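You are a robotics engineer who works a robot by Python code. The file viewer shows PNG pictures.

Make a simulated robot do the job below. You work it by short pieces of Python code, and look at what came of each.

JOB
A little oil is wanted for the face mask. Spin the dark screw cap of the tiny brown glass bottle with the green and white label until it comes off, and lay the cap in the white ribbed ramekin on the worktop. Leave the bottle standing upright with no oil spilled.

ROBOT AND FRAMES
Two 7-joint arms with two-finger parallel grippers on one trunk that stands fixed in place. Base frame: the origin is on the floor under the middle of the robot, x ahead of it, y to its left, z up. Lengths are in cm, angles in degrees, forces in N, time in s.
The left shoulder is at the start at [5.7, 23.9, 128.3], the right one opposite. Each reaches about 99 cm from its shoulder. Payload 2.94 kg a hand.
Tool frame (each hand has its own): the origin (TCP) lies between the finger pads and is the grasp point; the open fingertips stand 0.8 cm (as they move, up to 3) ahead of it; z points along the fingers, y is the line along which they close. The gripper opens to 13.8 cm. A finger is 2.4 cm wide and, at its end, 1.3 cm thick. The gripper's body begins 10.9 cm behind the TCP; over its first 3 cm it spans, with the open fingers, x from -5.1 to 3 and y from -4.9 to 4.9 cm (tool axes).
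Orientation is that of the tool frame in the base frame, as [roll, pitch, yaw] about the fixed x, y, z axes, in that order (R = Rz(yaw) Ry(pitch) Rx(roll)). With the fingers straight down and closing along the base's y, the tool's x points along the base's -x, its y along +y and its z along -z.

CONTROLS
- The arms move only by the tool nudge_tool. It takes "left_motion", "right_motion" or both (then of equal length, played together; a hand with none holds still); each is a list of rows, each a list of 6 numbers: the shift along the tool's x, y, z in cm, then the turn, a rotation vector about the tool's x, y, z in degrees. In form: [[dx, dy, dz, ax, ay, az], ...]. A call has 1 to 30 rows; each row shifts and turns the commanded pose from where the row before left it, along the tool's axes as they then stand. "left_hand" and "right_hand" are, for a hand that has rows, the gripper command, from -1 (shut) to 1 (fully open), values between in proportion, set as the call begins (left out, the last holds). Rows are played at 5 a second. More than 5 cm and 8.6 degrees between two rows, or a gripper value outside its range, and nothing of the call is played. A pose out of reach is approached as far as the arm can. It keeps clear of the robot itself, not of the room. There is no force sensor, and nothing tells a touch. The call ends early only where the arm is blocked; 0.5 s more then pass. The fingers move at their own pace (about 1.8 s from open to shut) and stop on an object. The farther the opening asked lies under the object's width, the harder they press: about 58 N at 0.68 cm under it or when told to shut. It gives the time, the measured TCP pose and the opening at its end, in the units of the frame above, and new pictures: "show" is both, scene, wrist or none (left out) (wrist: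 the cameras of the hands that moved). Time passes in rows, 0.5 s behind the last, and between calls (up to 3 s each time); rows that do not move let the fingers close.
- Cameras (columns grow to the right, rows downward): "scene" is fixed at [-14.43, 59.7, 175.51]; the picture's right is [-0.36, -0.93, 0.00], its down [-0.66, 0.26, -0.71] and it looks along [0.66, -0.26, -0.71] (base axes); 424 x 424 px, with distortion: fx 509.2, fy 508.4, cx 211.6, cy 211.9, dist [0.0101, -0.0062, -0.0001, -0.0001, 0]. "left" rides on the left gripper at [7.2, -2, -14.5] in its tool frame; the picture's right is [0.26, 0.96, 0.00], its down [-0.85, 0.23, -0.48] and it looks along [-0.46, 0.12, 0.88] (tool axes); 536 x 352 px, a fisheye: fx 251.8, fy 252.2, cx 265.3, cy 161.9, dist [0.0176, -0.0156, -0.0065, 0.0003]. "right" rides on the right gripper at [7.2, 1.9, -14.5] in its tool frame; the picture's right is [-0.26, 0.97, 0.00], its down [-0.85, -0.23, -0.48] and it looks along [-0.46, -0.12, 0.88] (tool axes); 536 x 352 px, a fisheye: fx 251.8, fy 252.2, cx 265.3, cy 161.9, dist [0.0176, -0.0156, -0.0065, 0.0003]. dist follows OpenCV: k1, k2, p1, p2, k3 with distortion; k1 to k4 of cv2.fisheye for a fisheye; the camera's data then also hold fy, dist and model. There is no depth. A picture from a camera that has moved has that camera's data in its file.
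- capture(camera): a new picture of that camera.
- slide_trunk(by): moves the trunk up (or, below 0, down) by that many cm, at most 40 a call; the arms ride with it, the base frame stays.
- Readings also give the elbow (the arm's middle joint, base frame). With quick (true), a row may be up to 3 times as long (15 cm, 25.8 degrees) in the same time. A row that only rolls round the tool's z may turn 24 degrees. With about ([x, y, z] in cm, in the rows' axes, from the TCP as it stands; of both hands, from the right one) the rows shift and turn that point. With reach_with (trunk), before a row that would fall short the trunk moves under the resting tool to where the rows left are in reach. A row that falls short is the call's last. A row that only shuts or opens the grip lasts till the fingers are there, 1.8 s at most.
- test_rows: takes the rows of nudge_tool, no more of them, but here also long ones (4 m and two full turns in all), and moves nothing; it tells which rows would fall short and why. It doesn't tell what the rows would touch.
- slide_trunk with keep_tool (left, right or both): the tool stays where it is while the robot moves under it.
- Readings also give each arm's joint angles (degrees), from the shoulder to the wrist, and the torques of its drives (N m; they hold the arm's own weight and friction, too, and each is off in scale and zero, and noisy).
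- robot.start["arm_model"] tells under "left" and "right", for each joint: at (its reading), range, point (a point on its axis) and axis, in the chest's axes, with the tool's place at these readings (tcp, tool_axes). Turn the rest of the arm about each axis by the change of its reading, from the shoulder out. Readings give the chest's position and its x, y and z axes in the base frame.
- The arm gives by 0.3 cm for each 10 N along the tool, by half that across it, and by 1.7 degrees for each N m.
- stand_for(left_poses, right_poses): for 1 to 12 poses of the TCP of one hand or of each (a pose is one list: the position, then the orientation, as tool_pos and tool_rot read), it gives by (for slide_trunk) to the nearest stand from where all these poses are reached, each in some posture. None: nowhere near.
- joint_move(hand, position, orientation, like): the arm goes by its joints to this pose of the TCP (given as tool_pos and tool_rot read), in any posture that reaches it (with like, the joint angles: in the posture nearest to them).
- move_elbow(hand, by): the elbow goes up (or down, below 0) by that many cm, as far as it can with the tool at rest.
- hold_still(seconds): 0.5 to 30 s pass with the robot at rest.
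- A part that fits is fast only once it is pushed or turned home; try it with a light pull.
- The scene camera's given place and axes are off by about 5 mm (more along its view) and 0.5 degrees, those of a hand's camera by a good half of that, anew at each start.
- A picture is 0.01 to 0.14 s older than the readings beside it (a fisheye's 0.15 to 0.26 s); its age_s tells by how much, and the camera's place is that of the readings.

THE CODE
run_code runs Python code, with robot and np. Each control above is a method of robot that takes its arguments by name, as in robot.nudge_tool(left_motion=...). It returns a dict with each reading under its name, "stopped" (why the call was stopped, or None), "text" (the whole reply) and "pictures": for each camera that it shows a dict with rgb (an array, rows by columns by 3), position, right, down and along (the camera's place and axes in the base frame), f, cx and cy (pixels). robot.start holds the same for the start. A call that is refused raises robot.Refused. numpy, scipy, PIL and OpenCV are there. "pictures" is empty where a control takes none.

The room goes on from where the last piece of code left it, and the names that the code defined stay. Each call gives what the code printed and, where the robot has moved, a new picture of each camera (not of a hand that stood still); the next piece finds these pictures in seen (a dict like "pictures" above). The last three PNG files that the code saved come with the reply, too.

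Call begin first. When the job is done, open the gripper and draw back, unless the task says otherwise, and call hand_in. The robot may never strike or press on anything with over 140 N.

Request:
begin()

```text
The code runs in /workdir/runs/start0.
time_s: 0.0
left_tool_pos: [19.64, 65.98, 126.18]
left_tool_rot: [179.9, -0.1, 179.9]
left_width: 13.78
left_joint angles: [118.8, 37.7, 79.8, 112.8, 55.5, 93.6, 47.5]
left_joint torques: [14.06, -0.47, -11.57, -7.79, 1.33, -0.13, 0.0]
left_elbow: [36.08, 34.41, 148.15]
right_tool_pos: [51.08, 1.78, 125.87]
right_tool_rot: [180.0, -0.2, -179.9]
right_width: 13.77
right_joint angles: [110.5, 38.0, -70.5, 75.7, -70.0, 103.3, -115.4]
right_joint torques: [28.03, 9.77, 11.62, -4.03, 0.74, -0.24, 0.06]
right_elbow: [39.88, -30.04, 142.6]
trunk travel left (down, up): [-42.5, 30.9]
chest position: [1.61, 0.16, 125.37]
chest axes: [[0.999, 0.0, -0.0449], [0.0, 1.0, -0.0003], [0.0449, 0.0003, 0.999]]
at 0 s; pictures: scene, right, left
```

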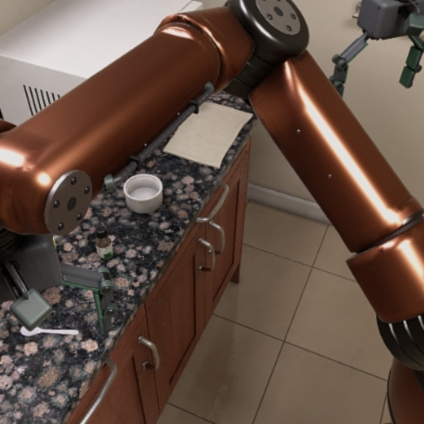

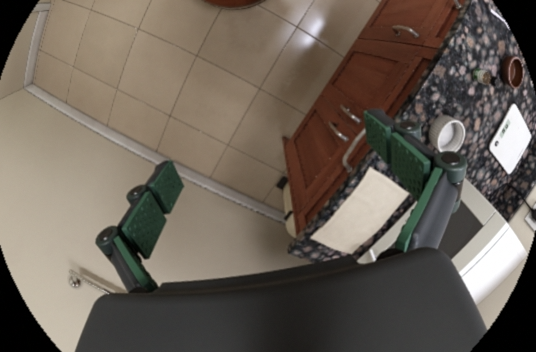

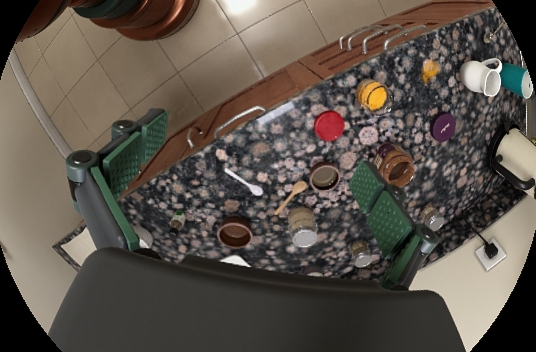

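```python
import cv2, numpy as np
from PIL import Image
from scipy.spatial.transform import Rotation as Rot
st=robot.start
print(st.keys())
for k,p in st['pictures'].items():
    print(k,{a:b for a,b in p.items() if a!='rgb'})
print(st['arm_model'])
def up(p,name,box=None,s=3):
    im=p['rgb']
    if box: im=im[box[1]:box[3],box[0]:box[2]]
    Image.fromarray(cv2.resize(np.ascontiguousarray(im),None,fx=s,fy=s,interpolation=cv2.INTER_CUBIC)).save(name)
for k in ['scene','left','right']:
    up(st['pictures'][k],k+'0.png',s=2.5)
```

```text
dict_keys(['stopped', 'text', 'time_s', 'left_tool_pos', 'left_tool_rot', 'left_width', 'left_joint angles', 'left_joint torques', 'left_elbow', 'right_tool_pos', 'right_tool_rot', 'right_width', 'right_joint angles', 'right_joint torques', 'right_elbow', 'trunk travel left (down, up)', 'chest position', 'chest axes', 'pictures', 'arm_model'])
scene {'position': array([-14.43,  59.7 , 175.51]), 'right': array([-0.3636, -0.9315,  0.    ]), 'down': array([-0.66  ,  0.2576, -0.7057]), 'along': array([ 0.6574, -0.2566, -0.7085]), 'f': 509.2, 'cx': 211.6, 'cy': 211.9, 'fy': 508.4, 'dist': array([ 0.0101, -0.0062, -0.0001, -0.0001,  0.    ]), 'model': 'radial', 'age_s': 0.052}
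right {'position': array([ 43.7 ,   3.72, 140.35]), 'right': array([0.2618, 0.9651, 0.0031]), 'down': array([ 0.849 , -0.2318,  0.4748]), 'along': array([ 0.4589, -0.1217, -0.8801]), 'f': 251.8, 'cx': 265.3, 'cy': 161.9, 'fy': 252.2, 'dist': array([ 0.0176, -0.0156, -0.0065,  0.0003]), 'model': 'fisheye', 'age_s': 0.22}
left {'position': array([ 12.56,  63.81, 140.65]), 'right': array([-0.2612,  0.9653,  0.0018]), 'down': array([0.8485, 0.2288, 0.4772]), 'along': array([ 0.4603,  0.1261, -0.8788]), 'f': 251.8, 'cx': 265.3, 'cy': 161.9, 'fy': 252.2, 'dist': array([ 0.0176, -0.0156, -0.0065,  0.0003]), 'model': 'fisheye', 'age_s': 0.234}
{'left': {'at': [118.79, 37.69, 79.81, 112.78, 55.49, 93.64, 47.53], 'range': [[-66.0, 170.0], [-23.0, 147.0], [-147.0, 147.0], [2.0, 144.0], [-164.0, 164.0], [-115.0, 115.0], [-172.0, 172.0]], 'point': [[1.96, 17.46, 0.01], [3.88, 23.89, 3.11], [13.09, 26.15, 9.11], [33.37, 34.23, 23.96], [27.83, 44.05, 26.23], [16.8, 65.78, 27.27], [17.05, 65.8, 21.77]], 'axis': [[0.0001, -0.9553, -0.2958], [-0.4818, -0.2592, 0.837], [-0.8207, -0.2012, -0.5347], [-0.4199, -0.4223, 0.8033], [0.6751, -0.737, -0.0346], [-0.7378, -0.6742, -0.0347], [-0.0451, -0.0021, 0.999]], 'slides': [False, False, False, False, False, False, False], 'tcp': [17.96, 65.84, 1.59], 'tool_axes': [[-0.999, 0.0014, -0.0451], [0.0013, 1.0, 0.0021], [0.0451, 0.0021, -0.999]]}, 'right': {'at': [110.46, 37.95, -70.49, 75.7, -70.05, 103.26, -115.4], 'range': [[-66.0, 170.0], [-23.0, 147.0], [-147.0, 147.0], [2.0, 144.0], [-164.0, 164.0], [-115.0, 115.0], [-172.0, 172.0]], 'point': [[1.96, -17.53, 0.0], [4.01, -24.05, 2.82], [13.85, -26.77, 7.51], [37.42, -30.05, 18.92], [44.46, -21.83, 22.83], [48.1, 1.63, 28.42], [48.34, 1.64, 22.93]], 'axis': [[-0.0001, -0.9554, 0.2952], [0.3499, -0.2766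, -0.895], [0.8759, -0.2422, 0.4173], [-0.4407, -0.0499, 0.8963], [0.4065, 0.8791, 0.2488], [-0.9027, 0.4286, -0.0393], [0.0442, 0.0015, -0.999]], 'slides': [False, False, False, False, False, False, False], 'tcp': [49.24, 1.67, 2.75], 'tool_axes': [[-0.999, -0.0005, -0.0442], [-0.0005, 1.0, 0.0014], [0.0442, 0.0015, -0.999]]}}
at 0 s; pictures: scene0.png, left0.png, right0.png
```

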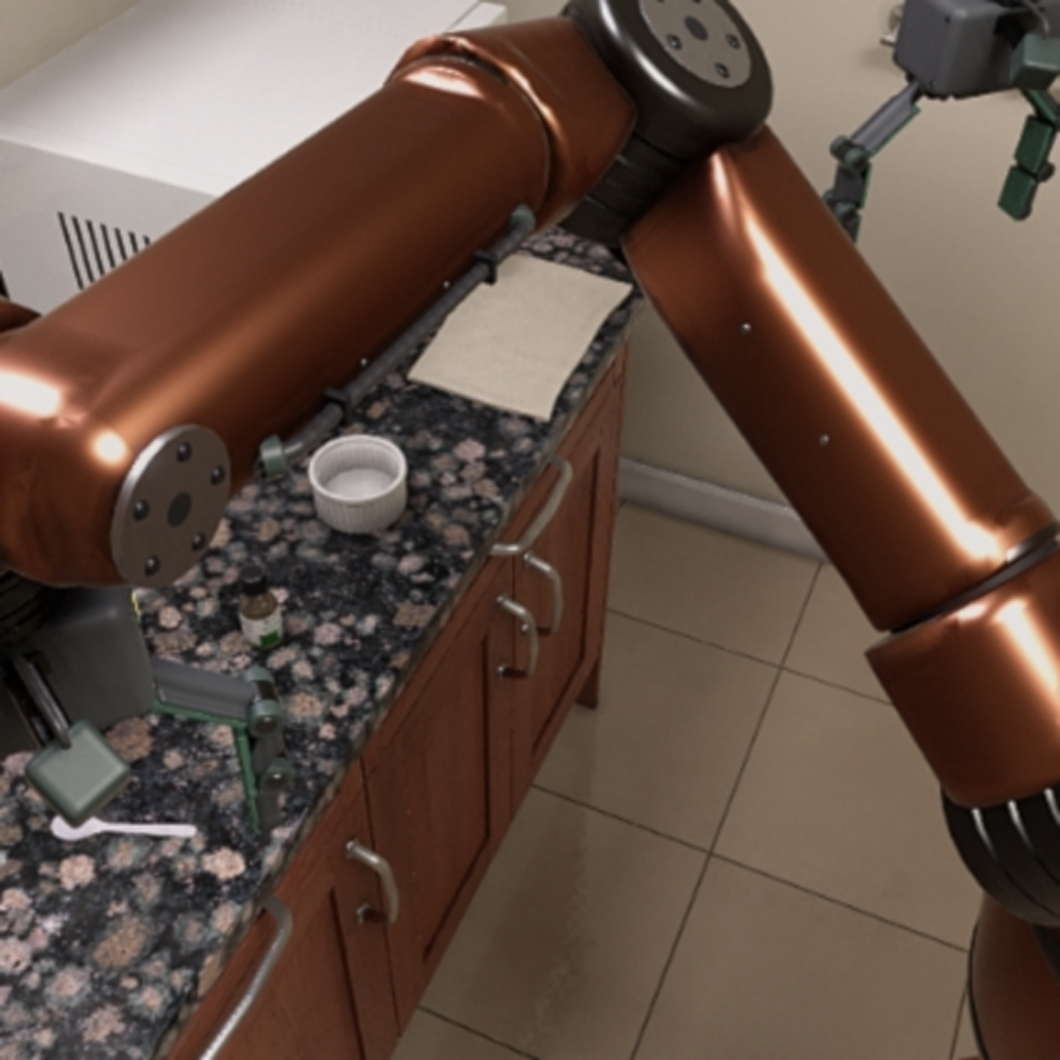

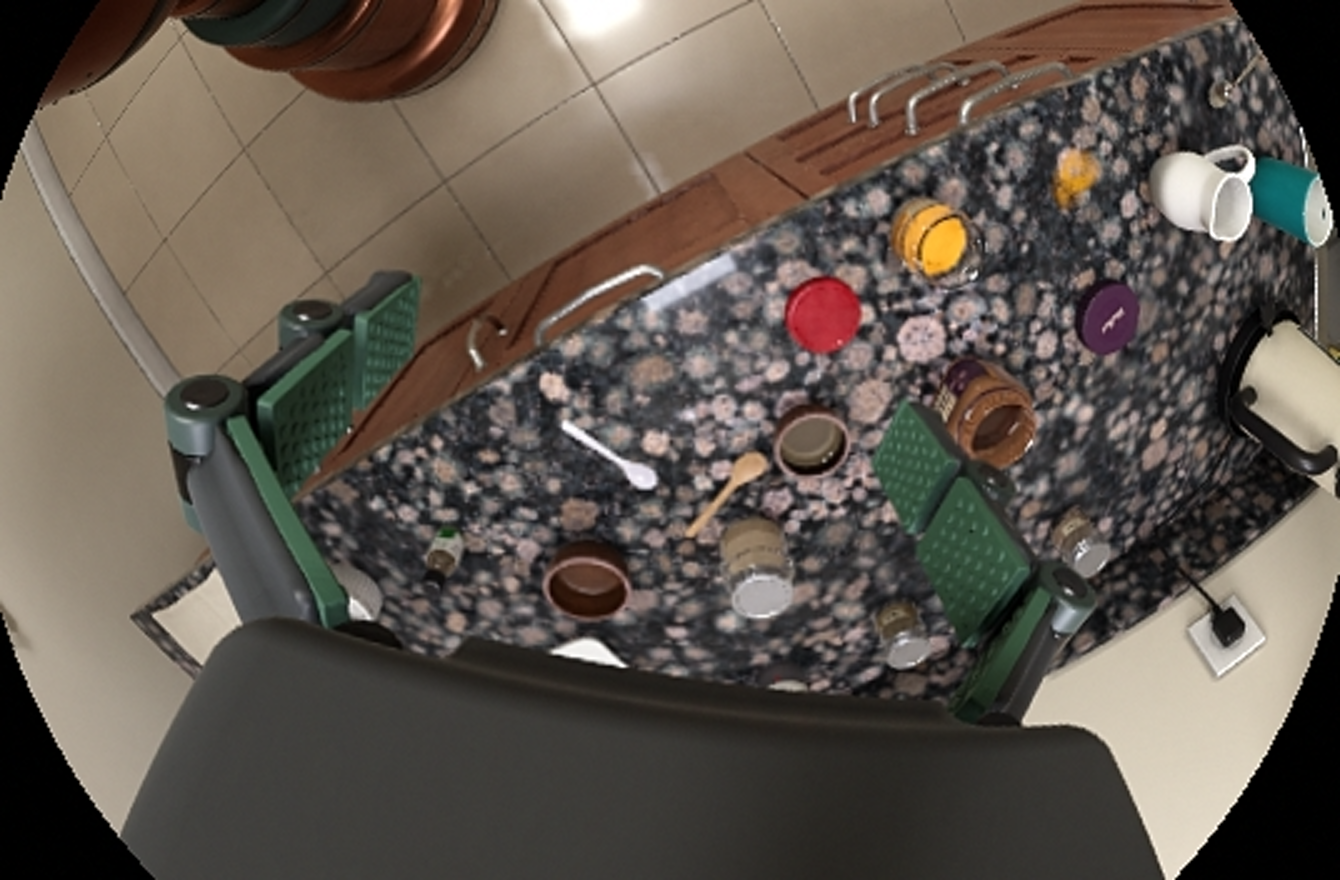

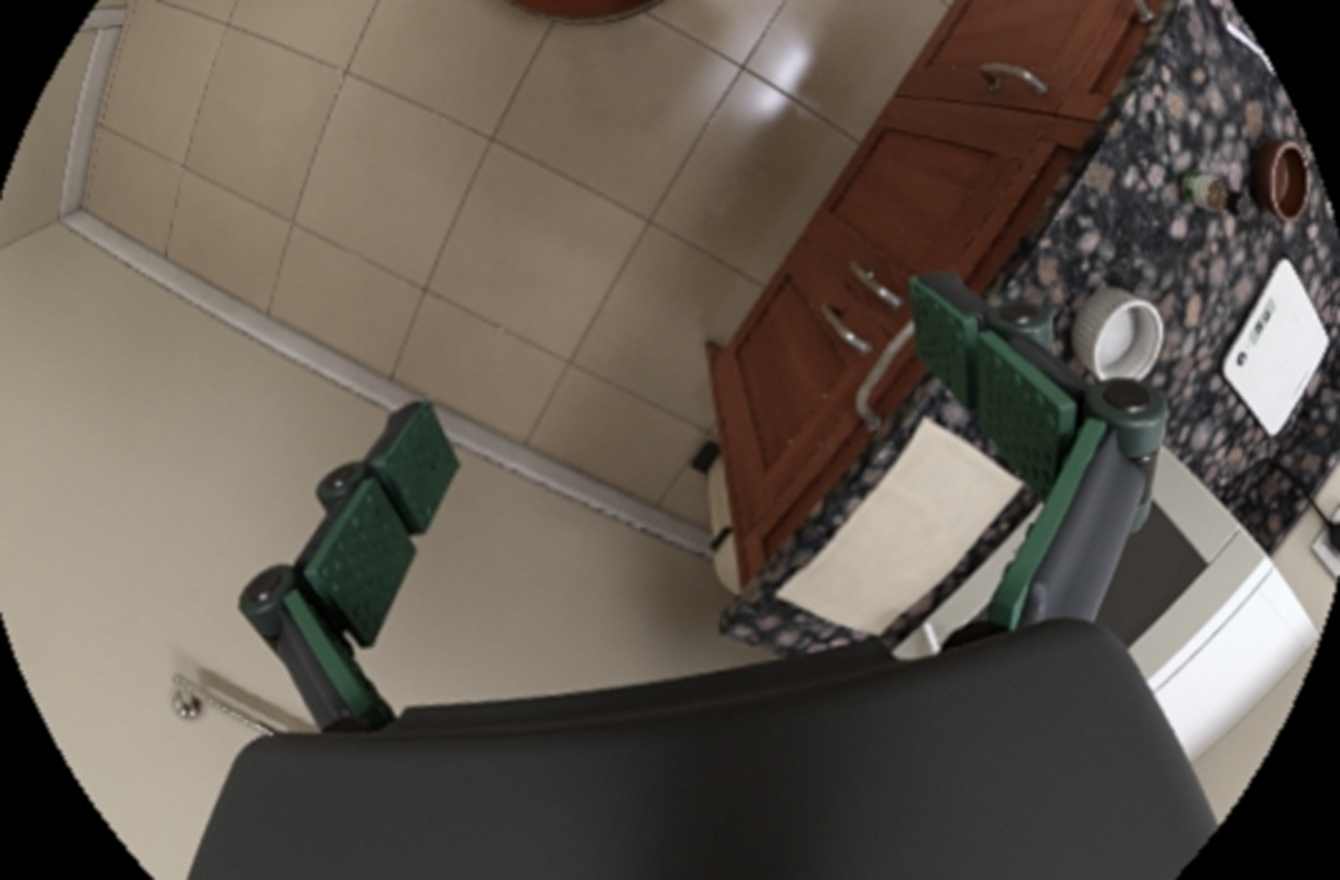

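```python
def ray(p,u,v):
    K=np.array([[p['f'],0,p['cx']],[0,p['fy'],p['cy']],[0,0,1.]])
    pt=np.array([[[u,v]]],float)
    if p['model']=='fisheye':
        x=(u-p['cx'])/p['f'];y=(v-p['cy'])/p['fy'];rd=np.hypot(x,y);k=p['dist'];th=rd
        for i in range(30):
            th=rd/(1+k[0]*th**2+k[1]*th**4+k[2]*th**6+k[3]*th**8)
        s=np.sin(th)/max(rd,1e-9); d=np.array([x*s,y*s,np.cos(th)])
    else:
        n=cv2.undistortPoints(pt,K,np.array(p['dist']))[0,0]; d=np.array([n[0],n[1],1.])
    w=d[0]*p['right']+d[1]*p['down']+d[2]*p['along']
    return np.array(p['position'],float),w/np.linalg.norm(w)
def proj(p,X):
    X=np.atleast_2d(np.array(X,float))-p['position']
    c=np.stack([X@p['right'],X@p['down'],X@p['along']],1)
    k=p['dist']
    if p['model']=='fisheye':
        r=np.hypot(c[:,0],c[:,1]);th=np.arctan2(r,c[:,2])
        rd=th*(1+k[0]*th**2+k[1]*th**4+k[2]*th**6+k[3]*th**8)
        x=c[:,0]/np.maximum(r,1e-9)*rd;y=c[:,1]/np.maximum(r,1e-9)*rd
    else:
        x=c[:,0]/c[:,2];y=c[:,1]/c[:,2];r2=x*x+y*y;s=1+k[0]*r2+k[1]*r2*r2
        x=x*s;y=y*s
    return np.stack([x*p['f']+p['cx'],y*p['fy']+p['cy']],1)
def tri(rays):
    A=np.zeros((3,3));b=np.zeros(3)
    for o,d in rays:
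        M=np.eye(3)-np.outer(d,d);A+=M;b+=M@o
    X=np.linalg.solve(A,b)
    return X.round(2),[round(float(np.linalg.norm(np.cross(X-o,d))),2) for o,d in rays]
def onz(p,u,v,z):
    o,d=ray(p,u,v);return (o+d*(z-o[2])/d[2]).round(2)
P0=st['pictures'];S,L,R=P0['scene'],P0['left'],P0['right']
f=lambda p,u,v:ray(p,(u+.5)/2.5-.5,(v+.5)/2.5-.5)
print('cap',tri([f(S,254,578),f(L,434,580),f(R,1235,203)]))
print('bottle low',tri([f(S,264,635),f(L,447,538),f(R,1192,187)]))
print('ramekin top',tri([f(S,357,467),f(R,1128,338)]))
print('spoon end',tri([f(S,194,831),f(L,565,426),f(R,1230,26)]))
print('towel corner',tri([f(S,549,419),f(R,925,418)]))
print('towel corner',tri([f(S,633,286),f(R,778,594)]))
print('bowl',tri([f(L,587,587),f(R,1288,181)]))
```

```text
cap (array([59.58, 53.97, 98.24]), [1.14, 0.78, 0.49])
bottle low (array([59.45, 53.9 , 91.76]), [1.34, 1.09, 0.41])
ramekin top (array([72.93, 42.42, 94.88]), [0.87, 0.87])
spoon end (array([42.65, 63.49, 91.48]), [0.99, 0.79, 0.34])
towel corner (array([78.25, 21.07, 90.45]), [0.51, 0.51])
towel corner (array([97.14,  3.02, 90.31]), [0.44, 0.44])
bowl (array([58.81, 68.28, 94.87]), [0.03, 0.03])
at 0 s; pictures: none, as the robot has not moved
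```

```python
g=lambda p,u,v,z:onz(p,(u+.5)/2.5-.5,(v+.5)/2.5-.5,z)
print('edge S',g(S,170,1045,90.5),g(S,355,755,90.5),g(S,640,305,90.5))
print('edge L',g(L,300,497,90.5),g(L,650,283,90.5),g(L,1000,105,90.5))
print('edge R',g(R,1165,10,90.5),g(R,1040,228,90.5),g(R,725,610,90.5))
print('scale R',g(R,1285,260,92),g(R,1225,370,92),g(R,1275,435,92))
print('micro R',g(R,1160,445,92),g(R,1270,555,118))
def Rm(rpy): return Rot.from_euler('xyz',rpy,degrees=True).as_matrix()
def rpy(R): return Rot.from_matrix(R).as_euler('xyz',degrees=True)
def side(az,pitch):
    a=np.radians(az);p=np.radians(pitch)
    z=np.array([np.cos(a)*np.cos(p),np.sin(a)*np.cos(p),-np.sin(p)])
    x=np.array([np.cos(a)*np.sin(p),np.sin(a)*np.sin(p),np.cos(p)])
    return np.stack([x,np.cross(z,x),z],1)
def down(az): # az: direction of tool x (camera side)
    return side(az,90)
B=np.array([59.5,54,93.3])
for az in [40,55,65,75]:
    for pt in [10,20,30]:
        r=robot.stand_for(right_poses=[list(B)+list(rpy(side(az,pt)))])
        print(az,pt,r['text'][:200])
```

```text
edge S [27.78 69.12 90.5 ] [45.85 51.2  90.5 ] [93.84  3.9  90.5 ]
edge L [60.78 34.51 90.5 ] [27.99 66.87 90.5 ] [ 4.01 90.65 90.5 ]
edge R [41.46 53.16 90.5 ] [61.16 34.03 90.5 ] [97.09 -3.39 90.5 ]
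scale R [69.41 72.26 92.  ] [81.63 61.45 92.  ] [95.63 77.33 92.  ]
micro R [89.14 51.33 92.  ] [ 80.84  43.2  118.  ]
40 10 by: -20.0
40 20 by: -20.0
40 30 by: None
55 10 by: -20.0
55 20 by: -20.0
55 30 by: -20.0
65 10 by: -20.0
65 20 by: -20.0
65 30 by: -20.0
75 10 by: -30.0
75 20 by: -20.0
75 30 by: None
at 0 s; pictures: scene
```

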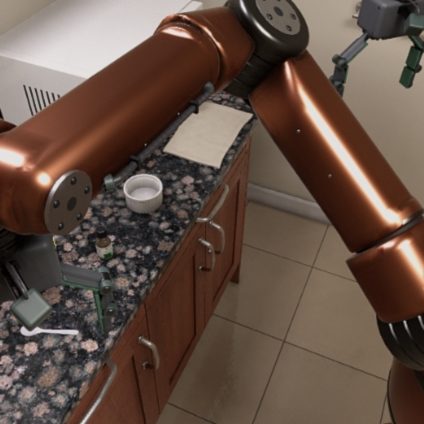

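```python
cur={'r':st}
def pose(h):
    r=cur['r'];return np.array(r[h+'_tool_pos'],float),Rm(r[h+'_tool_rot'])
def mkrows(p0,R0,p1,R1,step=3.0,ang=6.0,n=None):
    p1=np.array(p1,float)
    rv=Rot.from_matrix(R0.T@R1).as_rotvec()
    if n is None: n=max(1,int(np.ceil(max(np.linalg.norm(p1-p0)/step,np.degrees(np.linalg.norm(rv))/ang))))
    rows=[];Rc=R0
    for i in range(n):
        d=Rc.T@((p1-p0)/n)
        rows.append([float(x) for x in list(d)+list(np.degrees(rv)/n)])
        Rc=Rc@Rot.from_rotvec(rv/n).as_matrix()
    return rows
def rep(r):
    cur['r']=r
    print('t',r['time_s'],'stopped',r['stopped'])
    for h in ['left','right']:
        if h+'_tool_pos' in r:
            print(' ',h,r[h+'_tool_pos'],r[h+'_tool_rot'],'w',r[h+'_width'],'q',r[h+'_joint angles'],'tq',r[h+'_joint torques'],'el',r[h+'_elbow'])
    print('  chest',r.get('chest position'),r.get('trunk travel left (down, up)'))
def go(h,p,R=None,grip=None,step=3.0,ang=6.0,test=False,show=None):
    p0,R0=pose(h)
    if R is None:R=R0
    rows=mkrows(p0,R0,p,R,step,ang)
    if test:
        print(robot.test_rows(**{h+'_motion':rows})['text']);return
    for i in range(0,len(rows),30):
        kw={h+'_motion':rows[i:i+30]}
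        if grip is not None: kw[h+'_hand']=grip
        if show: kw['show']=show
        r=robot.nudge_tool(**kw);rep(r)
        if r['stopped']: print(r['text']);break
    return r
go('left',[52,52,120],down(200),test=True)
```

```text
every row is in reach
at 0 s; pictures: scene
```

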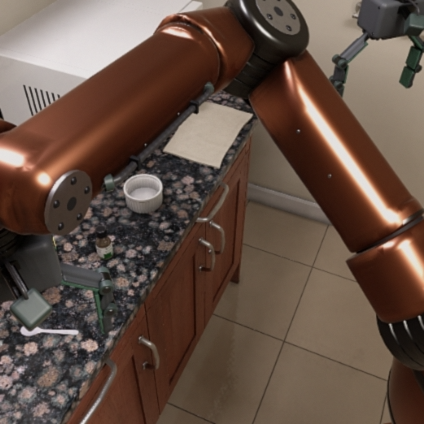

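```python
r=go('left',[52,52,120],down(200))
```

```text
t 3.0 stopped None
  left [52.1, 52.08, 119.85] [-179.6, 0.0, -160.1] w 13.78 q [111.4, 9.8, 97.4, 98.7, 72.6, 100.0, 111.7] tq [24.86, 5.73, -12.58, -3.35, 1.43, -0.16, -0.09] el [41.54, 18.38, 138.78]
  right [51.06, 1.78, 125.86] [180.0, -0.2, -179.9] w 13.77 q [110.3, 37.9, -70.5, 75.8, -70.1, 103.1, -115.4] tq [28.1, 9.88, 11.71, -4.4, 0.86, -0.16, 0.02] el [39.77, -29.76, 142.78]
  chest [1.67, 0.07, 125.59] [-42.5, 30.9]
at 3 s; pictures: scene, left
```

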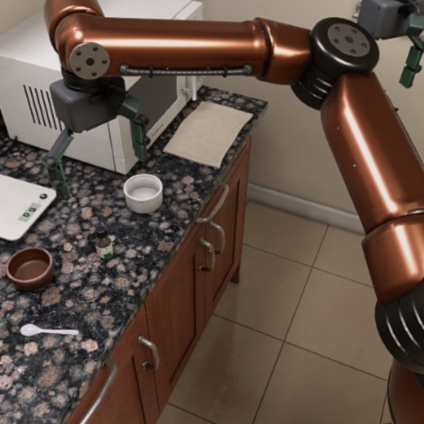

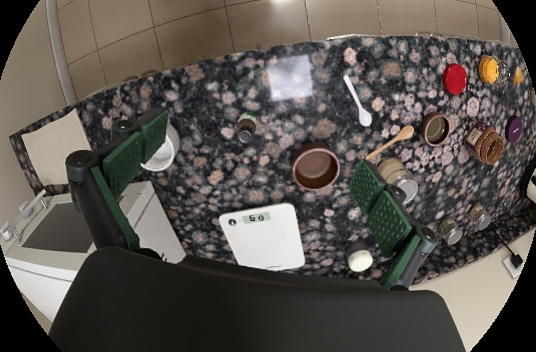

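```python
views=[seen['left']]; Sc=seen['scene']
up(Sc,'sc.png',(60,160,180,280),8)
r=go('left',[56,52,108],down(200))
p=robot.capture(camera='left')['pictures']['left'];views.append(p)
up(p,'a.png',(165,60,365,220),6)
```

```text
t 4.6 stopped None
  left [55.95, 52.0, 108.31] [179.6, 0.2, -159.7] w 13.78 q [101.6, 6.6, 105.2, 97.4, 84.2, 92.3, 116.2] tq [26.56, 7.19, -13.52, -1.02, 1.46, -0.19, -0.06] el [42.46, 18.61, 131.96]
  right [51.07, 1.76, 125.84] [180.0, -0.2, -179.9] w 13.77 q [109.8, 37.9, -70.7, 76.1, -70.3, 102.7, -115.3] tq [28.33, 9.76, 11.95, -3.9, 0.87, -0.19, -0.04] el [40.06, -30.23, 142.81]
  chest [1.54, 0.02, 125.91] [-42.5, 30.9]
at 5 s; pictures: scene, left, sc.png, a.png
```

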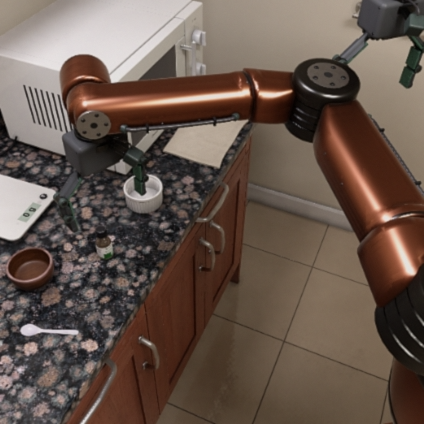

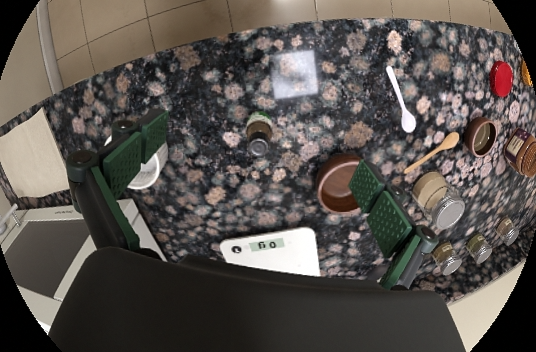

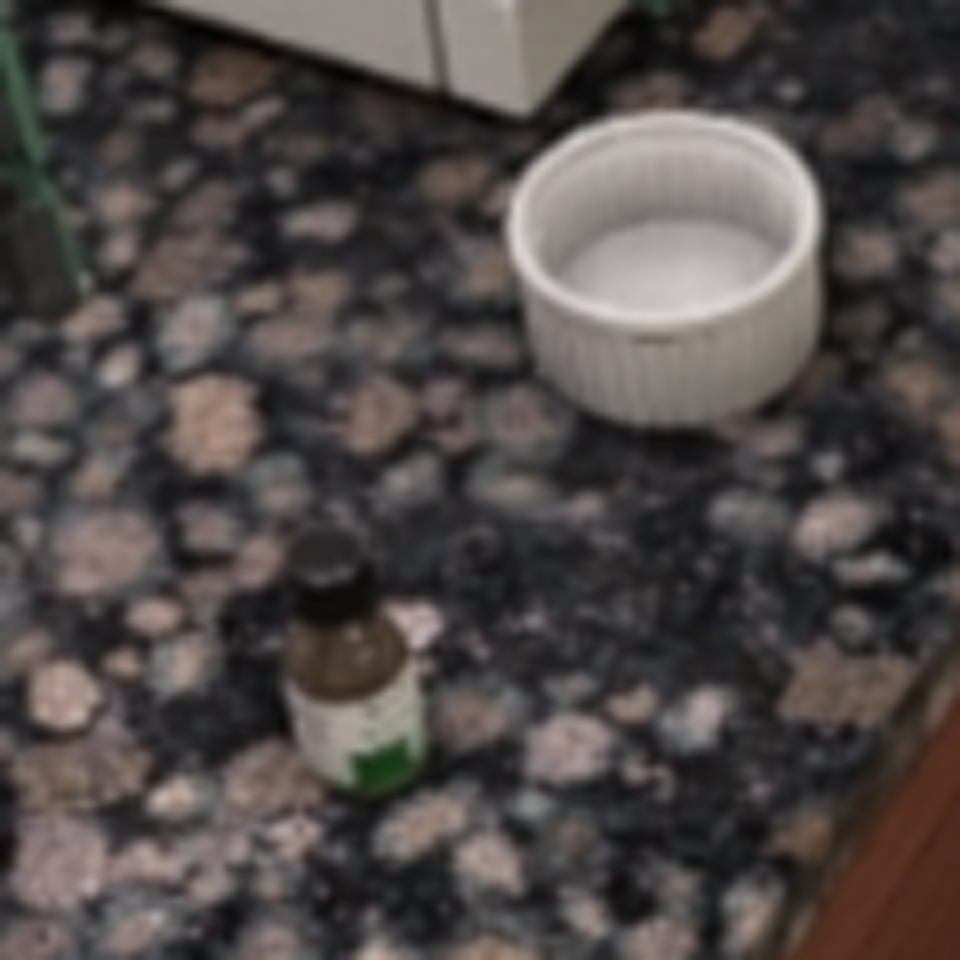

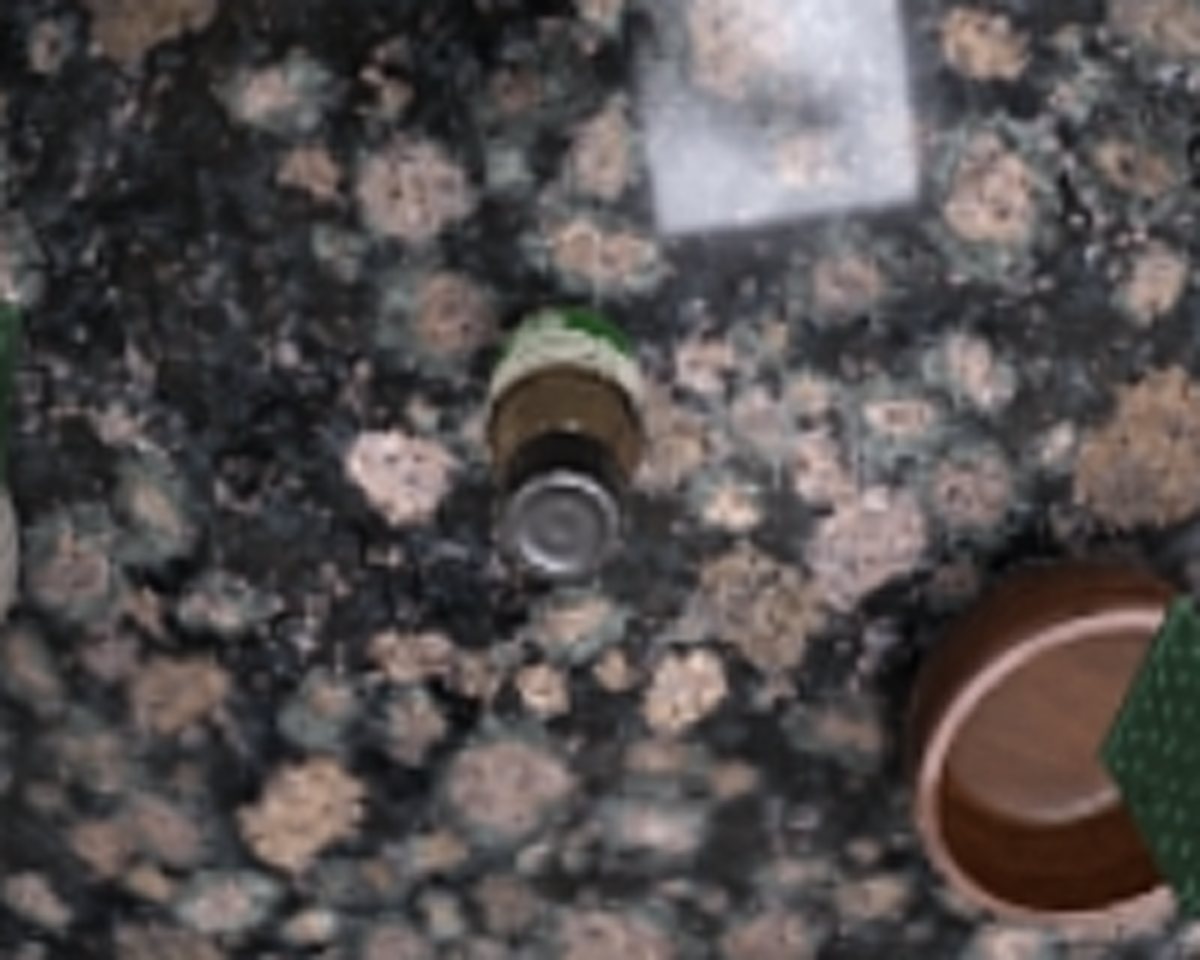

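```python
def snap(h):
    r=robot.capture(camera=h);p=dict(r['pictures'][h]);p['tp'],p['tR']=pose(h);return p
views[1]['tp'],views[1]['tR']=pose('left')
ring=[]
for az in [200,130,60,-10,-70]:
    r=go('left',[59.5,54,105.5],down(az),ang=8)
    robot.hold_still(seconds=0.5); cur['r']=robot.hold_still(seconds=0.5)
    ring.append(snap('left'))
def crop(p,X,half=40,s=6):
    c=proj(p,X)[0];x0=int(round(c[0]))-half;y0=int(round(c[1]))-half
    im=cv2.copyMakeBorder(p['rgb'],200,200,200,200,cv2.BORDER_CONSTANT)[y0+200:y0+200+2*half,x0+200:x0+200+2*half]
    return cv2.resize(im,None,fx=s,fy=s,interpolation=cv2.INTER_CUBIC),(x0,y0)
ims=[crop(p,[59.5,54,96]) for p in ring+[views[1]]]
print([i[1] for i in ims])
Image.fromarray(np.vstack([np.hstack([i[0] for i in ims[:3]]),np.hstack([i[0] for i in ims[3:]])])).save('a.png')
```

```text
t 5.7 stopped None
  left [59.59, 53.83, 105.33] [180.0, -0.2, -160.1] w 13.78 q [97.8, 11.1, 106.8, 86.6, 86.7, 91.2, 121.3] tq [27.21, 8.08, -12.97, -0.6, 1.4, -0.16, -0.07] el [43.16, 22.02, 130.36]
  right [51.07, 1.69, 125.91] [179.9, -0.2, -179.9] w 13.77 q [109.9, 37.9, -70.7, 76.1, -70.3, 102.7, -115.3] tq [28.31, 9.36, 11.54, -4.64, 0.88, -0.24, 0.03] el [40.06, -30.23, 142.81]
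  chest [1.53, -0.01, 125.9] [-43.1, 30.3]
t 9.0 stopped None
  left [59.42, 54.13, 105.6] [-179.8, -0.1, 130.0] w 13.78 q [98.4, 11.5, 107.4, 86.7, 85.9, 90.6, 51.3] tq [26.88, 7.51, -13.26, -0.61, 1.37, -0.17, -0.1] el [43.1, 22.03, 130.81]
  right [51.09, 1.74, 125.89] [180.0, -0.2, -179.9] w 13.77 q [109.9, 37.9, -70.7, 76.1, -70.3, 102.7, -115.3] tq [28.53, 9.67, 11.7, -4.19, 0.79, -0.18, 0.06] el [40.06, -30.23, 142.81]
  chest [1.55, 0.03, 125.9] [-43.1, 30.3]
t 12.7 stopped None
  left [59.44, 53.89, 105.59] [180.0, -0.4, 59.9] w 13.78 q [100.4, 11.5, 109.6, 87.5, 84.3, 88.3, -19.0] tq [27.47, 8.13, -13.73, -1.81, 1.37, -0.07, 0.02] el [43.07, 21.62, 131.85]
  right [51.0, 1.65, 125.89] [180.0, -0.2, -179.9] w 13.77 q [110.0, 37.9, -70.6, 76.0, -70.3, 102.9, -115.3] tq [28.44, 9.99, 11.87, -4.44, 0.91, -0.22, 0.03] el [40.06, -30.23, 142.81]
  chest [1.52, 0.03, 126.02] [-43.1, 30.3]
t 16.3 stopped None
  left [59.62, 54.06, 105.57] [179.6, 0.0, -10.2] w 13.78 q [101.8, 13.0, 112.3, 86.3, 82.2, 86.6, -88.4] tq [26.66, 7.39, -13.19, -2.71, 1.41, -0.08, -0.01] el [43.14, 22.43, 133.64]
  right [51.01, 1.65, 125.89] [180.0, -0.2, -179.9] w 13.77 q [109.8, 37.9, -70.7, 76.2, -70.4, 102.7, -115.3] tq [28.52, 10.03, 11.62, -3.86, 0.85, -0.2, 0.06] el [39.93, -30.23, 142.98]
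  chest [1.51, -0.01, 126.13] [-43.1, 30.3]
t 19.4 stopped None
  left [59.38, 53.95, 105.44] [-179.9, 0.1, -70.2] w 13.78 q [103.6, 13.2, 114.5, 87.2, 80.3, 84.0, -148.4] tq [27.83, 6.75, -13.32, -2.49, 1.33, -0.13, -0.06] el [42.83, 22.28, 134.19]
  right [51.0, 1.67, 125.89] [180.0, -0.2, -179.9] w 13.77 q [109.8, 37.9, -70.7, 76.2, -70.4, 102.7, -115.3] tq [28.5, 9.86, 11.46, -4.51, 0.85, -0.2, -0.02] el [39.93, -30.23, 142.98]
  chest [1.5, 0.01, 126.13] [-43.1, 30.3]
[(226, 73), (225, 72), (225, 73), (224, 72), (225, 73), (222, 99)]
at 20 s; pictures: scene, left, a.png
```

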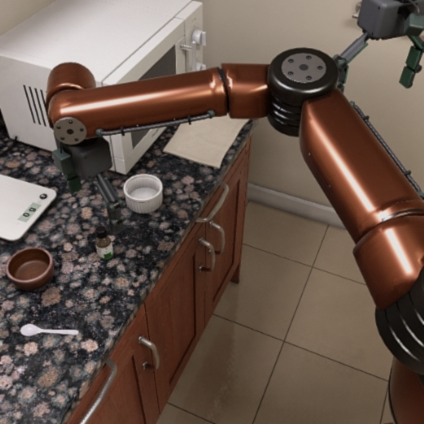

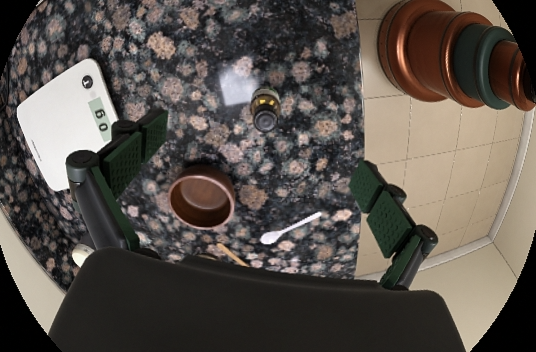

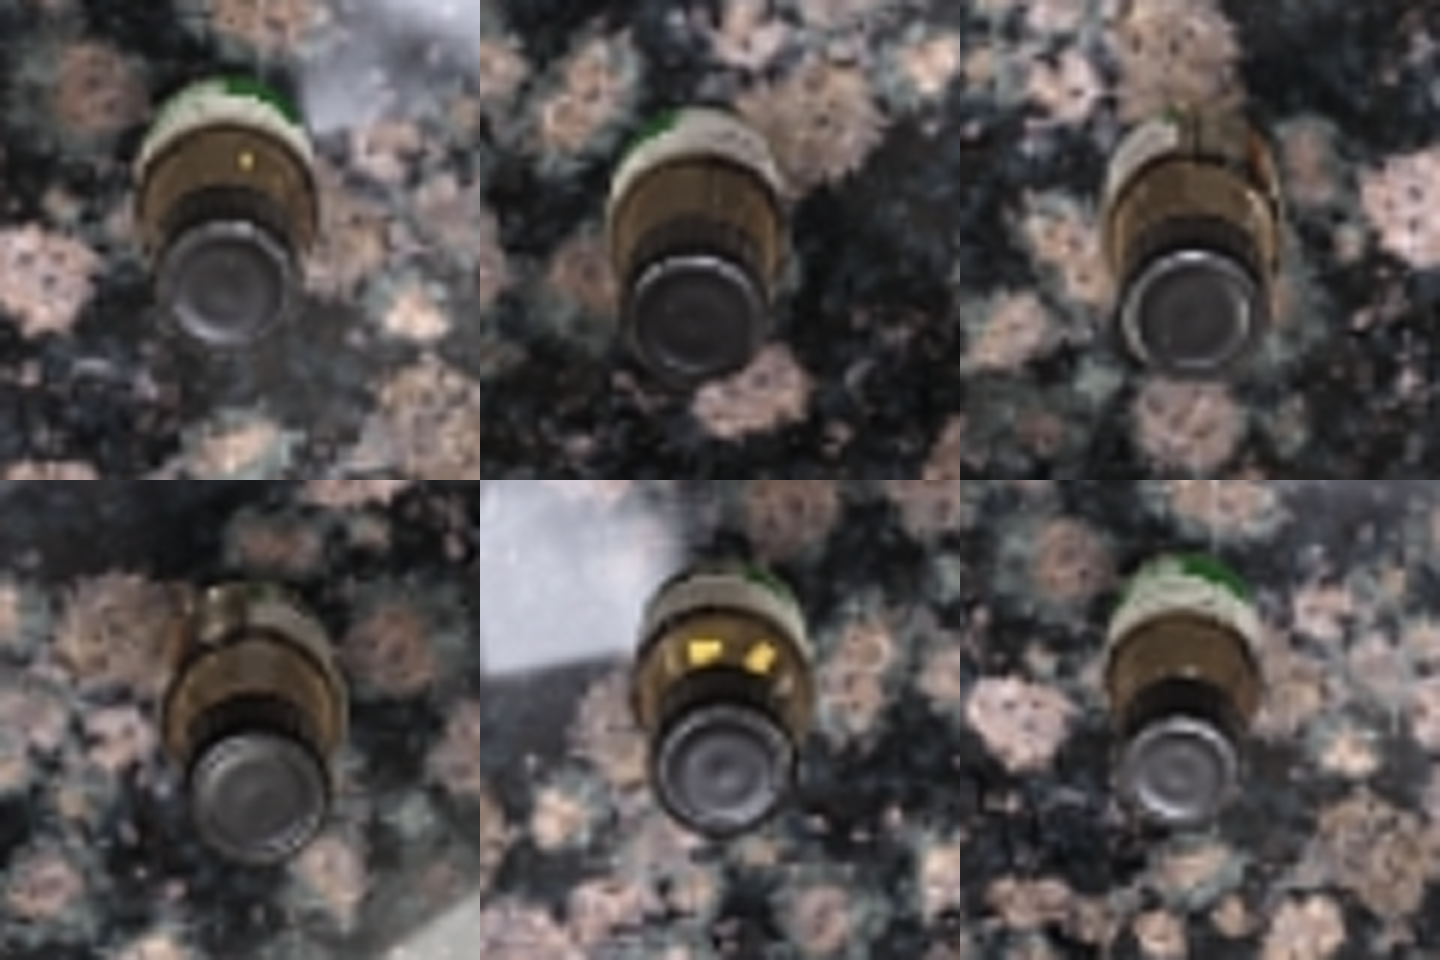

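```python
cc=[(226,284),(697-480,318),(1189-960,312),(259,794-480),(724-480,768-480),(1179-960,769-480)]
V=ring+[views[1]]
cappx=[(i[1][0]+(c[0]+.5)/6-.5,i[1][1]+(c[1]+.5)/6-.5) for i,c in zip(ims,cc)]
print(tri([ray(p,*c) for p,c in zip(V,cappx)]))
for p in V:
    print((p['tR'].T@(p['position']-p['tp'])).round(2),(p['tR'].T@p['along']).round(4),(p['tR'].T@p['right']).round(4))
def ortho(p,z,x0=40,x1=85,y0=30,y1=80,res=0.1):
    xs=np.arange(x0,x1,res);ys=np.arange(y0,y1,res);X,Y=np.meshgrid(xs,ys)
    uv=proj(p,np.stack([X.ravel(),Y.ravel(),np.full(X.size,z)],1)).astype(np.float32)
    return cv2.remap(p['rgb'],uv[:,0].reshape(X.shape),uv[:,1].reshape(X.shape),cv2.INTER_CUBIC),uv.reshape(X.shape+(2,))
sift=cv2.SIFT_create(3000,contrastThreshold=0.02)
def feats(p,z=90.5):
    im,uv=ortho(p,z)
    gk=cv2.cvtColor(im,cv2.COLOR_RGB2GRAY)
    k,d=sift.detectAndCompute(gk,None)
    xy=np.array([q.pt for q in k]);W=np.stack([40+xy[:,0]*.1,30+xy[:,1]*.1,np.full(len(xy),z)],1)
    return W,proj(p,W),d
def match(F1,F2,tol=1.5):
    m=cv2.BFMatcher().knnMatch(F1[2],F2[2],k=2)
    return [(a.queryIdx,a.trainIdx) for a,b in m if a.distance<0.75*b.distance and np.linalg.norm(F1[0][a.queryIdx]-F2[0][a.trainIdx])<tol and F1[0][a.queryIdx][:2].sum()>98]
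F=[feats(p) for p in V]
M={}
for i in range(len(V)):
    for j in range(i+1,len(V)):
        M[i,j]=match(F[i],F[j]);d=np.array([F[i][0][a]-F[j][0][b] for a,b in M[i,j]])
        print(i,j,len(d),np.median(d,0).round(2))
```

```text
(array([59.43, 53.67, 98.87]), [0.03, 0.16, 0.28, 0.1, 0.16, 0.19])
[  7.22  -1.85 -14.5 ] [-0.4607  0.124   0.8789] [ 2.590e-01  9.659e-01 -5.000e-04]
[  7.07  -1.95 -14.74] [-0.4603  0.1237  0.8791] [0.2612 0.9653 0.001 ]
[  7.32  -1.94 -14.51] [-0.4589  0.1241  0.8797] [0.2634 0.9647 0.0013]
[  7.14  -1.81 -14.48] [-0.4604  0.1249  0.8789] [ 2.609e-01  9.653e-01 -5.000e-04]
[  7.27  -2.   -14.61] [-0.4574  0.1242  0.8805] [ 2.617e-01  9.651e-01 -1.000e-04]
[  7.23  -2.03 -14.51] [-0.4606  0.1229  0.879 ] [0.2621 0.9651 0.0024]
0 1 776 [0.11 0.28 0.  ]
0 2 891 [ 0.43 -0.16  0.  ]
0 3 700 [ 0.36 -0.21  0.  ]
0 4 858 [-0.01 -0.24  0.  ]
0 5 1135 [-0.06  0.16  0.  ]
1 2 765 [ 0.3  -0.44  0.  ]
1 3 611 [ 0.24 -0.48  0.  ]
1 4 666 [-0.13 -0.5   0.  ]
1 5 645 [-0.17 -0.17  0.  ]
2 3 660 [-0.04 -0.06  0.  ]
2 4 860 [-0.43 -0.09  0.  ]
2 5 746 [-0.48  0.31  0.  ]
3 4 705 [-0.37 -0.02  0.  ]
3 5 637 [-0.42  0.38  0.  ]
4 5 738 [-0.05  0.41  0.  ]
at 20 s; pictures: none, as the robot has not moved
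```

```python
from scipy.optimize import least_squares
def camdirs(p,uv):
    x=(uv[:,0]-p['cx'])/p['f'];y=(uv[:,1]-p['cy'])/p['fy'];rd=np.hypot(x,y);k=p['dist'];th=rd.copy()
    for i in range(20): th=rd/(1+k[0]*th**2+k[1]*th**4+k[2]*th**6+k[3]*th**8)
    s=np.sin(th)/np.maximum(rd,1e-9);return np.stack([x*s,y*s,np.cos(th)],1)
def CR(p):
    U,_,Vt=np.linalg.svd(np.stack([p['right'],p['down'],p['along']],1));return U@Vt
rng=np.random.default_rng(0)
D=[camdirs(p,f_[1]) for p,f_ in zip(V,F)]
Ms={k:np.array(v)[rng.permutation(len(v))[:120]] for k,v in M.items()}
def cams(x):
    out=[]
    for i,p in enumerate(V):
        Rc=CR(p);e=x[7+6*i:13+6*i]
        out.append((p['position']+p['tR']@x[:3]+e[:3],Rot.from_rotvec(np.radians(e[3:])).as_matrix()@Rc@Rot.from_rotvec(np.radians(x[3:6])).as_matrix()))
    return out
def res(x):
    C=cams(x);out=[]
    def bp(i,idx):
        d=D[i][idx]@C[i][1].T;return C[i][0]+d*((x[6]-C[i][0][2])/d[:,2])[:,None]
    for (i,j),m in Ms.items():
        e=(bp(i,m[:,0])-bp(j,m[:,1]))[:,:2].ravel()/0.06
        out.append(np.sign(e)*np.sqrt(2*np.log1p(e*e/2)))
    out.append(x[:3]/0.2);out.append(x[3:6]/0.3)
    out.append((x[7:].reshape(-1,6)/np.array([.07,.07,.07,.1,.1,.1])).ravel())
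    return np.concatenate(out)
x0=np.zeros(7+6*len(V));x0[6]=90.5
s=least_squares(res,x0);x=s.x;print(x[:7].round(2),x[7:].reshape(-1,6).round(2),np.std(s.fun))
C=cams(x)
print(tri([(C[i][0],C[i][1]@camdirs(V[i],np.array([cappx[i]]))[0]) for i in range(len(V))]))
mountL=x[:6].copy()
AM=st['arm_model']
def fk(h,q,cp,cA):
    m=AM[h];T=np.eye(4);pts=[]
    for i in range(7):
        a=np.array(m['axis'][i]);a=a/np.linalg.norm(a);pt=np.array(m['point'][i])
        pts.append((T@np.r_[pt,1])[:3])
        Ti=np.eye(4);Ti[:3,:3]=Rot.from_rotvec(a*np.radians(q[i]-m['at'][i])).as_matrix();Ti[:3,3]=pt-Ti[:3,:3]@pt
        T=T@Ti
    tcp=(T@np.r_[m['tcp'],1])[:3];Rt=T[:3,:3]@np.array(m['tool_axes']).T
    A=np.array(cA).T
    return cp+A@tcp,A@Rt,cp+np.array(pts)@A.T
r=cur['r']
o=fk('left',r['left_joint angles'],np.array(r['chest position']),r['chest axes']);print(o[0],rpy(o[1]),o[2].round(1))
def ik(h,p,Rt,cp,cA,q0,fix=None):
    lo,hi=np.array(AM[h]['range']).T
    def f(q):
        a,b,_=fk(h,q,cp,cA)
        e=[a-p,np.degrees(Rot.from_matrix(Rt.T@b).as_rotvec())*.5,(q-q0)*0.001]
        if fix: e.append([q[fix[0]]-fix[1]])
        return np.concatenate(e)
    s=least_squares(f,np.clip(q0,lo+1,hi-1),bounds=(lo,hi));return s.x,np.linalg.norm(s.fun[:6])
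cp=np.array(r['chest position'])+[0,0,-20];cA=r['chest axes']
for q3 in [140,120,100,80,60,40,20,0,-30]:
    q,e=ik('left',np.array([59.4,53.7,98]),down(60),cp,cA,np.array(r['left_joint angles'])*[1,1,1,1,1,1,0],fix=(2,q3))
    print(q.round(),round(e,2),fk('left',q,cp,cA)[2][3].round())
```

```text
[-9.500e-01  2.300e-01  2.000e-02  2.300e-01  3.700e-01  2.100e-01
  9.407e+01] [[-0.11 -0.12  0.13 -0.04 -0.02  0.04]
 [-0.18  0.02 -0.1   0.05 -0.03  0.03]
 [-0.01 -0.04  0.02 -0.13  0.03 -0.11]
 [ 0.   -0.03  0.04  0.08 -0.09  0.06]
 [-0.06 -0.07  0.04  0.04  0.05  0.01]
 [ 0.35  0.24 -0.14  0.02  0.14 -0.04]] 0.4751355341283723
(array([ 59.36,  53.69, 101.29]), [0.0, 0.05, 0.05, 0.05, 0.01, 0.0])
[ 59.30528729  53.84369209 105.6217714 ] [-179.89490562    0.19797921  -70.10700608] [[  3.5  17.5 126.1]
 [  5.7  24.  128.5]
 [ 16.7  22.5 130.4]
 [ 42.8  22.  134.3]
 [ 48.1  32.2 133.7]
 [ 59.3  53.7 131.3]
 [ 59.3  53.8 125.8]]
[131.  35. 140.  76.  36.  71.   3.] 0.0 [ 34.  30. 133.]
[120.  22. 120.  80.  60.  83. -10.] 0.0 [ 39.  24. 126.]
[106.  15. 100.  82.  78. 100. -17.] 0.0 [ 42.  23. 117.]
[ 92.  14.  80.  83.  95. 115. -18.] 0.69 [ 43.  25. 109.]
[ 80.  10.  63.  88. 107. 115. -13.] 8.09 [ 43.  24. 101.]
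[ 95.  53.  40.   2. 151. 113.  25.] 7.04 [ 35.  45. 119.]
[ 97.  52.  21.   2. 164. 114.  25.] 7.56 [ 36.  44. 120.]
[100.  48.   5.   2. 164. 115.  25.] 12.69 [ 37.  40. 121.]
[102.  41. -18.   2. 164. 115.  23.] 23.71 [ 39.  35. 121.]
at 20 s; pictures: none, as the robot has not moved
```

```python
def res(x):
    C=cams(x);out=[]
    def bp(i,idx):
        d=D[i][idx]@C[i][1].T;return C[i][0]+d*((x[6]-C[i][0][2])/d[:,2])[:,None]
    for (i,j),m in Ms.items():
        hh=(C[i][0][2]+C[j][0][2])/2-x[6]
        e=(bp(i,m[:,0])-bp(j,m[:,1]))[:,:2].ravel()/0.06*30/hh
        out.append(np.sign(e)*np.sqrt(2*np.log1p(e*e/2)))
    out.append(x[:3]/0.2);out.append(x[3:6]/0.3)
    out.append((x[7:].reshape(-1,6)/np.array([.08,.08,.08,.1,.1,.1])).ravel())
    return np.concatenate(out)
s=least_squares(res,x0);x=s.x;np.set_printoptions(suppress=True);print(x[:7].round(2),x[7:].reshape(-1,6).round(2),np.std(s.fun))
C=cams(x);mountL=x[:6].copy()
print(tri([(C[i][0],C[i][1]@camdirs(V[i],np.array([cappx[i]]))[0]) for i in range(len(V))]))
for dz in [-15,-20,-25,-30]:
  cp=np.array(r['chest position'])+[0,0,dz]
  for az,pt in [(55,15),(55,20),(55,25),(50,20),(60,20)]:
    q,e=ik('right',np.array([59.4,53.7,93.2]),side(az,pt),cp,cA,np.array(r['right_joint angles']))
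    print(dz,az,pt,q.round(),round(e,2),fk('right',q,cp,cA)[2][[3,5]].round().tolist())
```

```text
[-0.06 -0.    0.    0.23  0.37  0.22 90.58] [[ 0.01 -0.07  0.05 -0.03 -0.03  0.04]
 [-0.09  0.04 -0.15  0.06 -0.05  0.04]
 [ 0.03 -0.06 -0.03 -0.13  0.03 -0.11]
 [ 0.02  0.02 -0.01  0.1  -0.11  0.06]
 [-0.03 -0.   -0.01  0.05  0.04  0.  ]
 [ 0.07  0.06  0.15  0.01  0.16 -0.04]] 0.49648927063258647
(array([59.42, 53.71, 98.76]), [0.0, 0.05, 0.05, 0.06, 0.02, 0.0])
-15 55 15 [ 88. -23. -87.  33.  -3. -17. -83.] 0.0 [[32.0, 1.0, 103.0], [45.0, 33.0, 100.0]]
-15 55 20 [ 100.  -23.  -80.   20. -111.   14.   28.] 0.2 [[32.0, 3.0, 109.0], [45.0, 34.0, 102.0]]
-15 55 25 [104. -23. -96.  19. -79.  15.  15.] 0.62 [[31.0, 3.0, 111.0], [46.0, 34.0, 104.0]]
-15 50 20 [ 100.  -23.  -72.   26. -138.   22.   50.] 0.6 [[32.0, 3.0, 110.0], [44.0, 35.0, 102.0]]
-15 60 20 [ 96. -23. -90.  18. -63.   8. -15.] 0.0 [[32.0, 2.0, 107.0], [47.0, 33.0, 102.0]]
-20 55 15 [  87.  -23.  -40.   32. -152.   23.   21.] 0.0 [[33.0, 1.0, 100.0], [45.0, 33.0, 100.0]]
-20 55 20 [  98.  -21.  -57.   25. -129.   22.   22.] 0.0 [[33.0, 2.0, 105.0], [46.0, 34.0, 102.0]]
-20 55 25 [106. -23. -80.  17. -89.  21.  12.] 0.0 [[31.0, 3.0, 107.0], [46.0, 35.0, 104.0]]
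-20 50 20 [  98.  -23.  -53.   27. -144.   28.   36.] 0.0 [[32.0, 2.0, 105.0], [44.0, 35.0, 102.0]]
-20 60 20 [100. -19. -78.  22. -87.  14.   1.] 0.0 [[33.0, 1.0, 105.0], [47.0, 33.0, 102.0]]
-25 55 15 [  89.  -23.  -33.   35. -153.   28.   17.] 0.0 [[33.0, 1.0, 97.0], [45.0, 33.0, 100.0]]
-25 55 20 [ 104.  -18.  -63.   27. -118.   24.   24.] 0.0 [[33.0, 1.0, 103.0], [46.0, 34.0, 102.0]]
-25 55 25 [111. -20. -78.  19. -87.  24.  12.] 0.0 [[32.0, 3.0, 105.0], [46.0, 35.0, 104.0]]
-25 50 20 [ 105.  -20.  -58.   27. -134.   29.   36.] 0.0 [[32.0, 2.0, 104.0], [44.0, 35.0, 102.0]]
-25 60 20 [105. -17. -76.  25. -88.  18.   4.] 0.0 [[34.0, 1.0, 104.0], [47.0, 33.0, 102.0]]
-30 55 15 [  98.  -19.  -41.   34. -142.   29.   22.] 0.0 [[34.0, 0.0, 96.0], [45.0, 33.0, 100.0]]
-30 55 20 [ 112.  -16.  -72.   25. -101.   24.   21.] 0.0 [[33.0, 2.0, 102.0], [46.0, 34.0, 102.0]]
-30 55 25 [115. -19. -77.  17. -82.  28.   8.] 0.0 [[31.0, 3.0, 103.0], [46.0, 35.0, 104.0]]
-30 50 20 [ 114.  -18.  -69.   25. -114.   28.   35.] 0.0 [[32.0, 3.0, 103.0], [44.0, 35.0, 102.0]]
-30 60 20 [110. -15. -75.  24. -83.  21.   3.] 0.0 [[34.0, 1.0, 101.0], [47.0, 33.0, 102.0]]
at 20 s; pictures: none, as the robot has not moved
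```

```python
CAP=np.array([59.42,53.71,98.76]);ZT=90.58
r=go('left',[59.4,53.7,114],down(-10),ang=8)
r=robot.slide_trunk(by=-24,keep_tool='left');rep(r);print(r['text'])
```

```text
t 22.5 stopped None
  left [59.36, 53.87, 114.01] [180.0, -0.1, -9.9] w 13.78 q [106.8, 14.5, 106.0, 84.3, 77.6, 93.5, -87.3] tq [27.15, 6.13, -13.34, -2.36, 1.48, -0.17, 0.03] el [42.59, 22.24, 137.67]
  right [51.01, 1.66, 125.88] [180.0, -0.2, -179.9] w 13.77 q [109.8, 37.9, -70.7, 76.2, -70.4, 102.7, -115.3] tq [28.2, 9.98, 11.33, -4.59, 0.82, -0.11, -0.01] el [39.93, -30.23, 142.98]
  chest [1.51, -0.01, 126.13] [-42.5, 30.9]
t 26.6 stopped None
  left [59.36, 53.75, 114.11] [180.0, -0.2, -10.0] w 13.78 q [133.7, 26.1, 87.9, 72.2, 62.9, 112.8, -88.9] tq [22.67, 2.68, -10.49, -5.03, 1.37, -0.14, 0.02] el [43.89, 24.95, 125.18]
  right [50.99, 1.63, 102.08] [179.9, -0.1, -179.9] w 13.77 q [112.3, 38.7, -55.5, 88.1, -75.7, 111.4, -101.1] tq [26.64, 8.35, 12.27, -3.23, 0.7, -0.12, -0.02] el [48.01, -30.16, 114.48]
  chest [8.05, 0.04, 102.28] [-19.2, 54.2]
time_s: 26.6
left_tool_pos: [59.36, 53.75, 114.11]
left_tool_rot: [180.0, -0.2, -10.0]
left_width: 13.78
left_joint angles: [133.7, 26.1, 87.9, 72.2, 62.9, 112.8, -88.9]
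left_joint torques: [22.67, 2.68, -10.49, -5.03, 1.37, -0.14, 0.02]
left_elbow: [43.89, 24.95, 125.18]
right_tool_pos: [50.99, 1.63, 102.08]
right_tool_rot: [179.9, -0.1, -179.9]
right_width: 13.77
right_joint angles: [112.3, 38.7, -55.5, 88.1, -75.7, 111.4, -101.1]
right_joint torques: [26.64, 8.35, 12.27, -3.23, 0.7, -0.12, -0.02]
right_elbow: [48.01, -30.16, 114.48]
trunk travel left (down, up): [-19.2, 54.2]
chest position: [8.05, 0.04, 102.28]
chest axes: [[0.9746, -0.0001, -0.224], [0.0, 1.0, -0.0004], [0.224, 0.0004, 0.9746]]
at 27 s; pictures: scene, right, left
```

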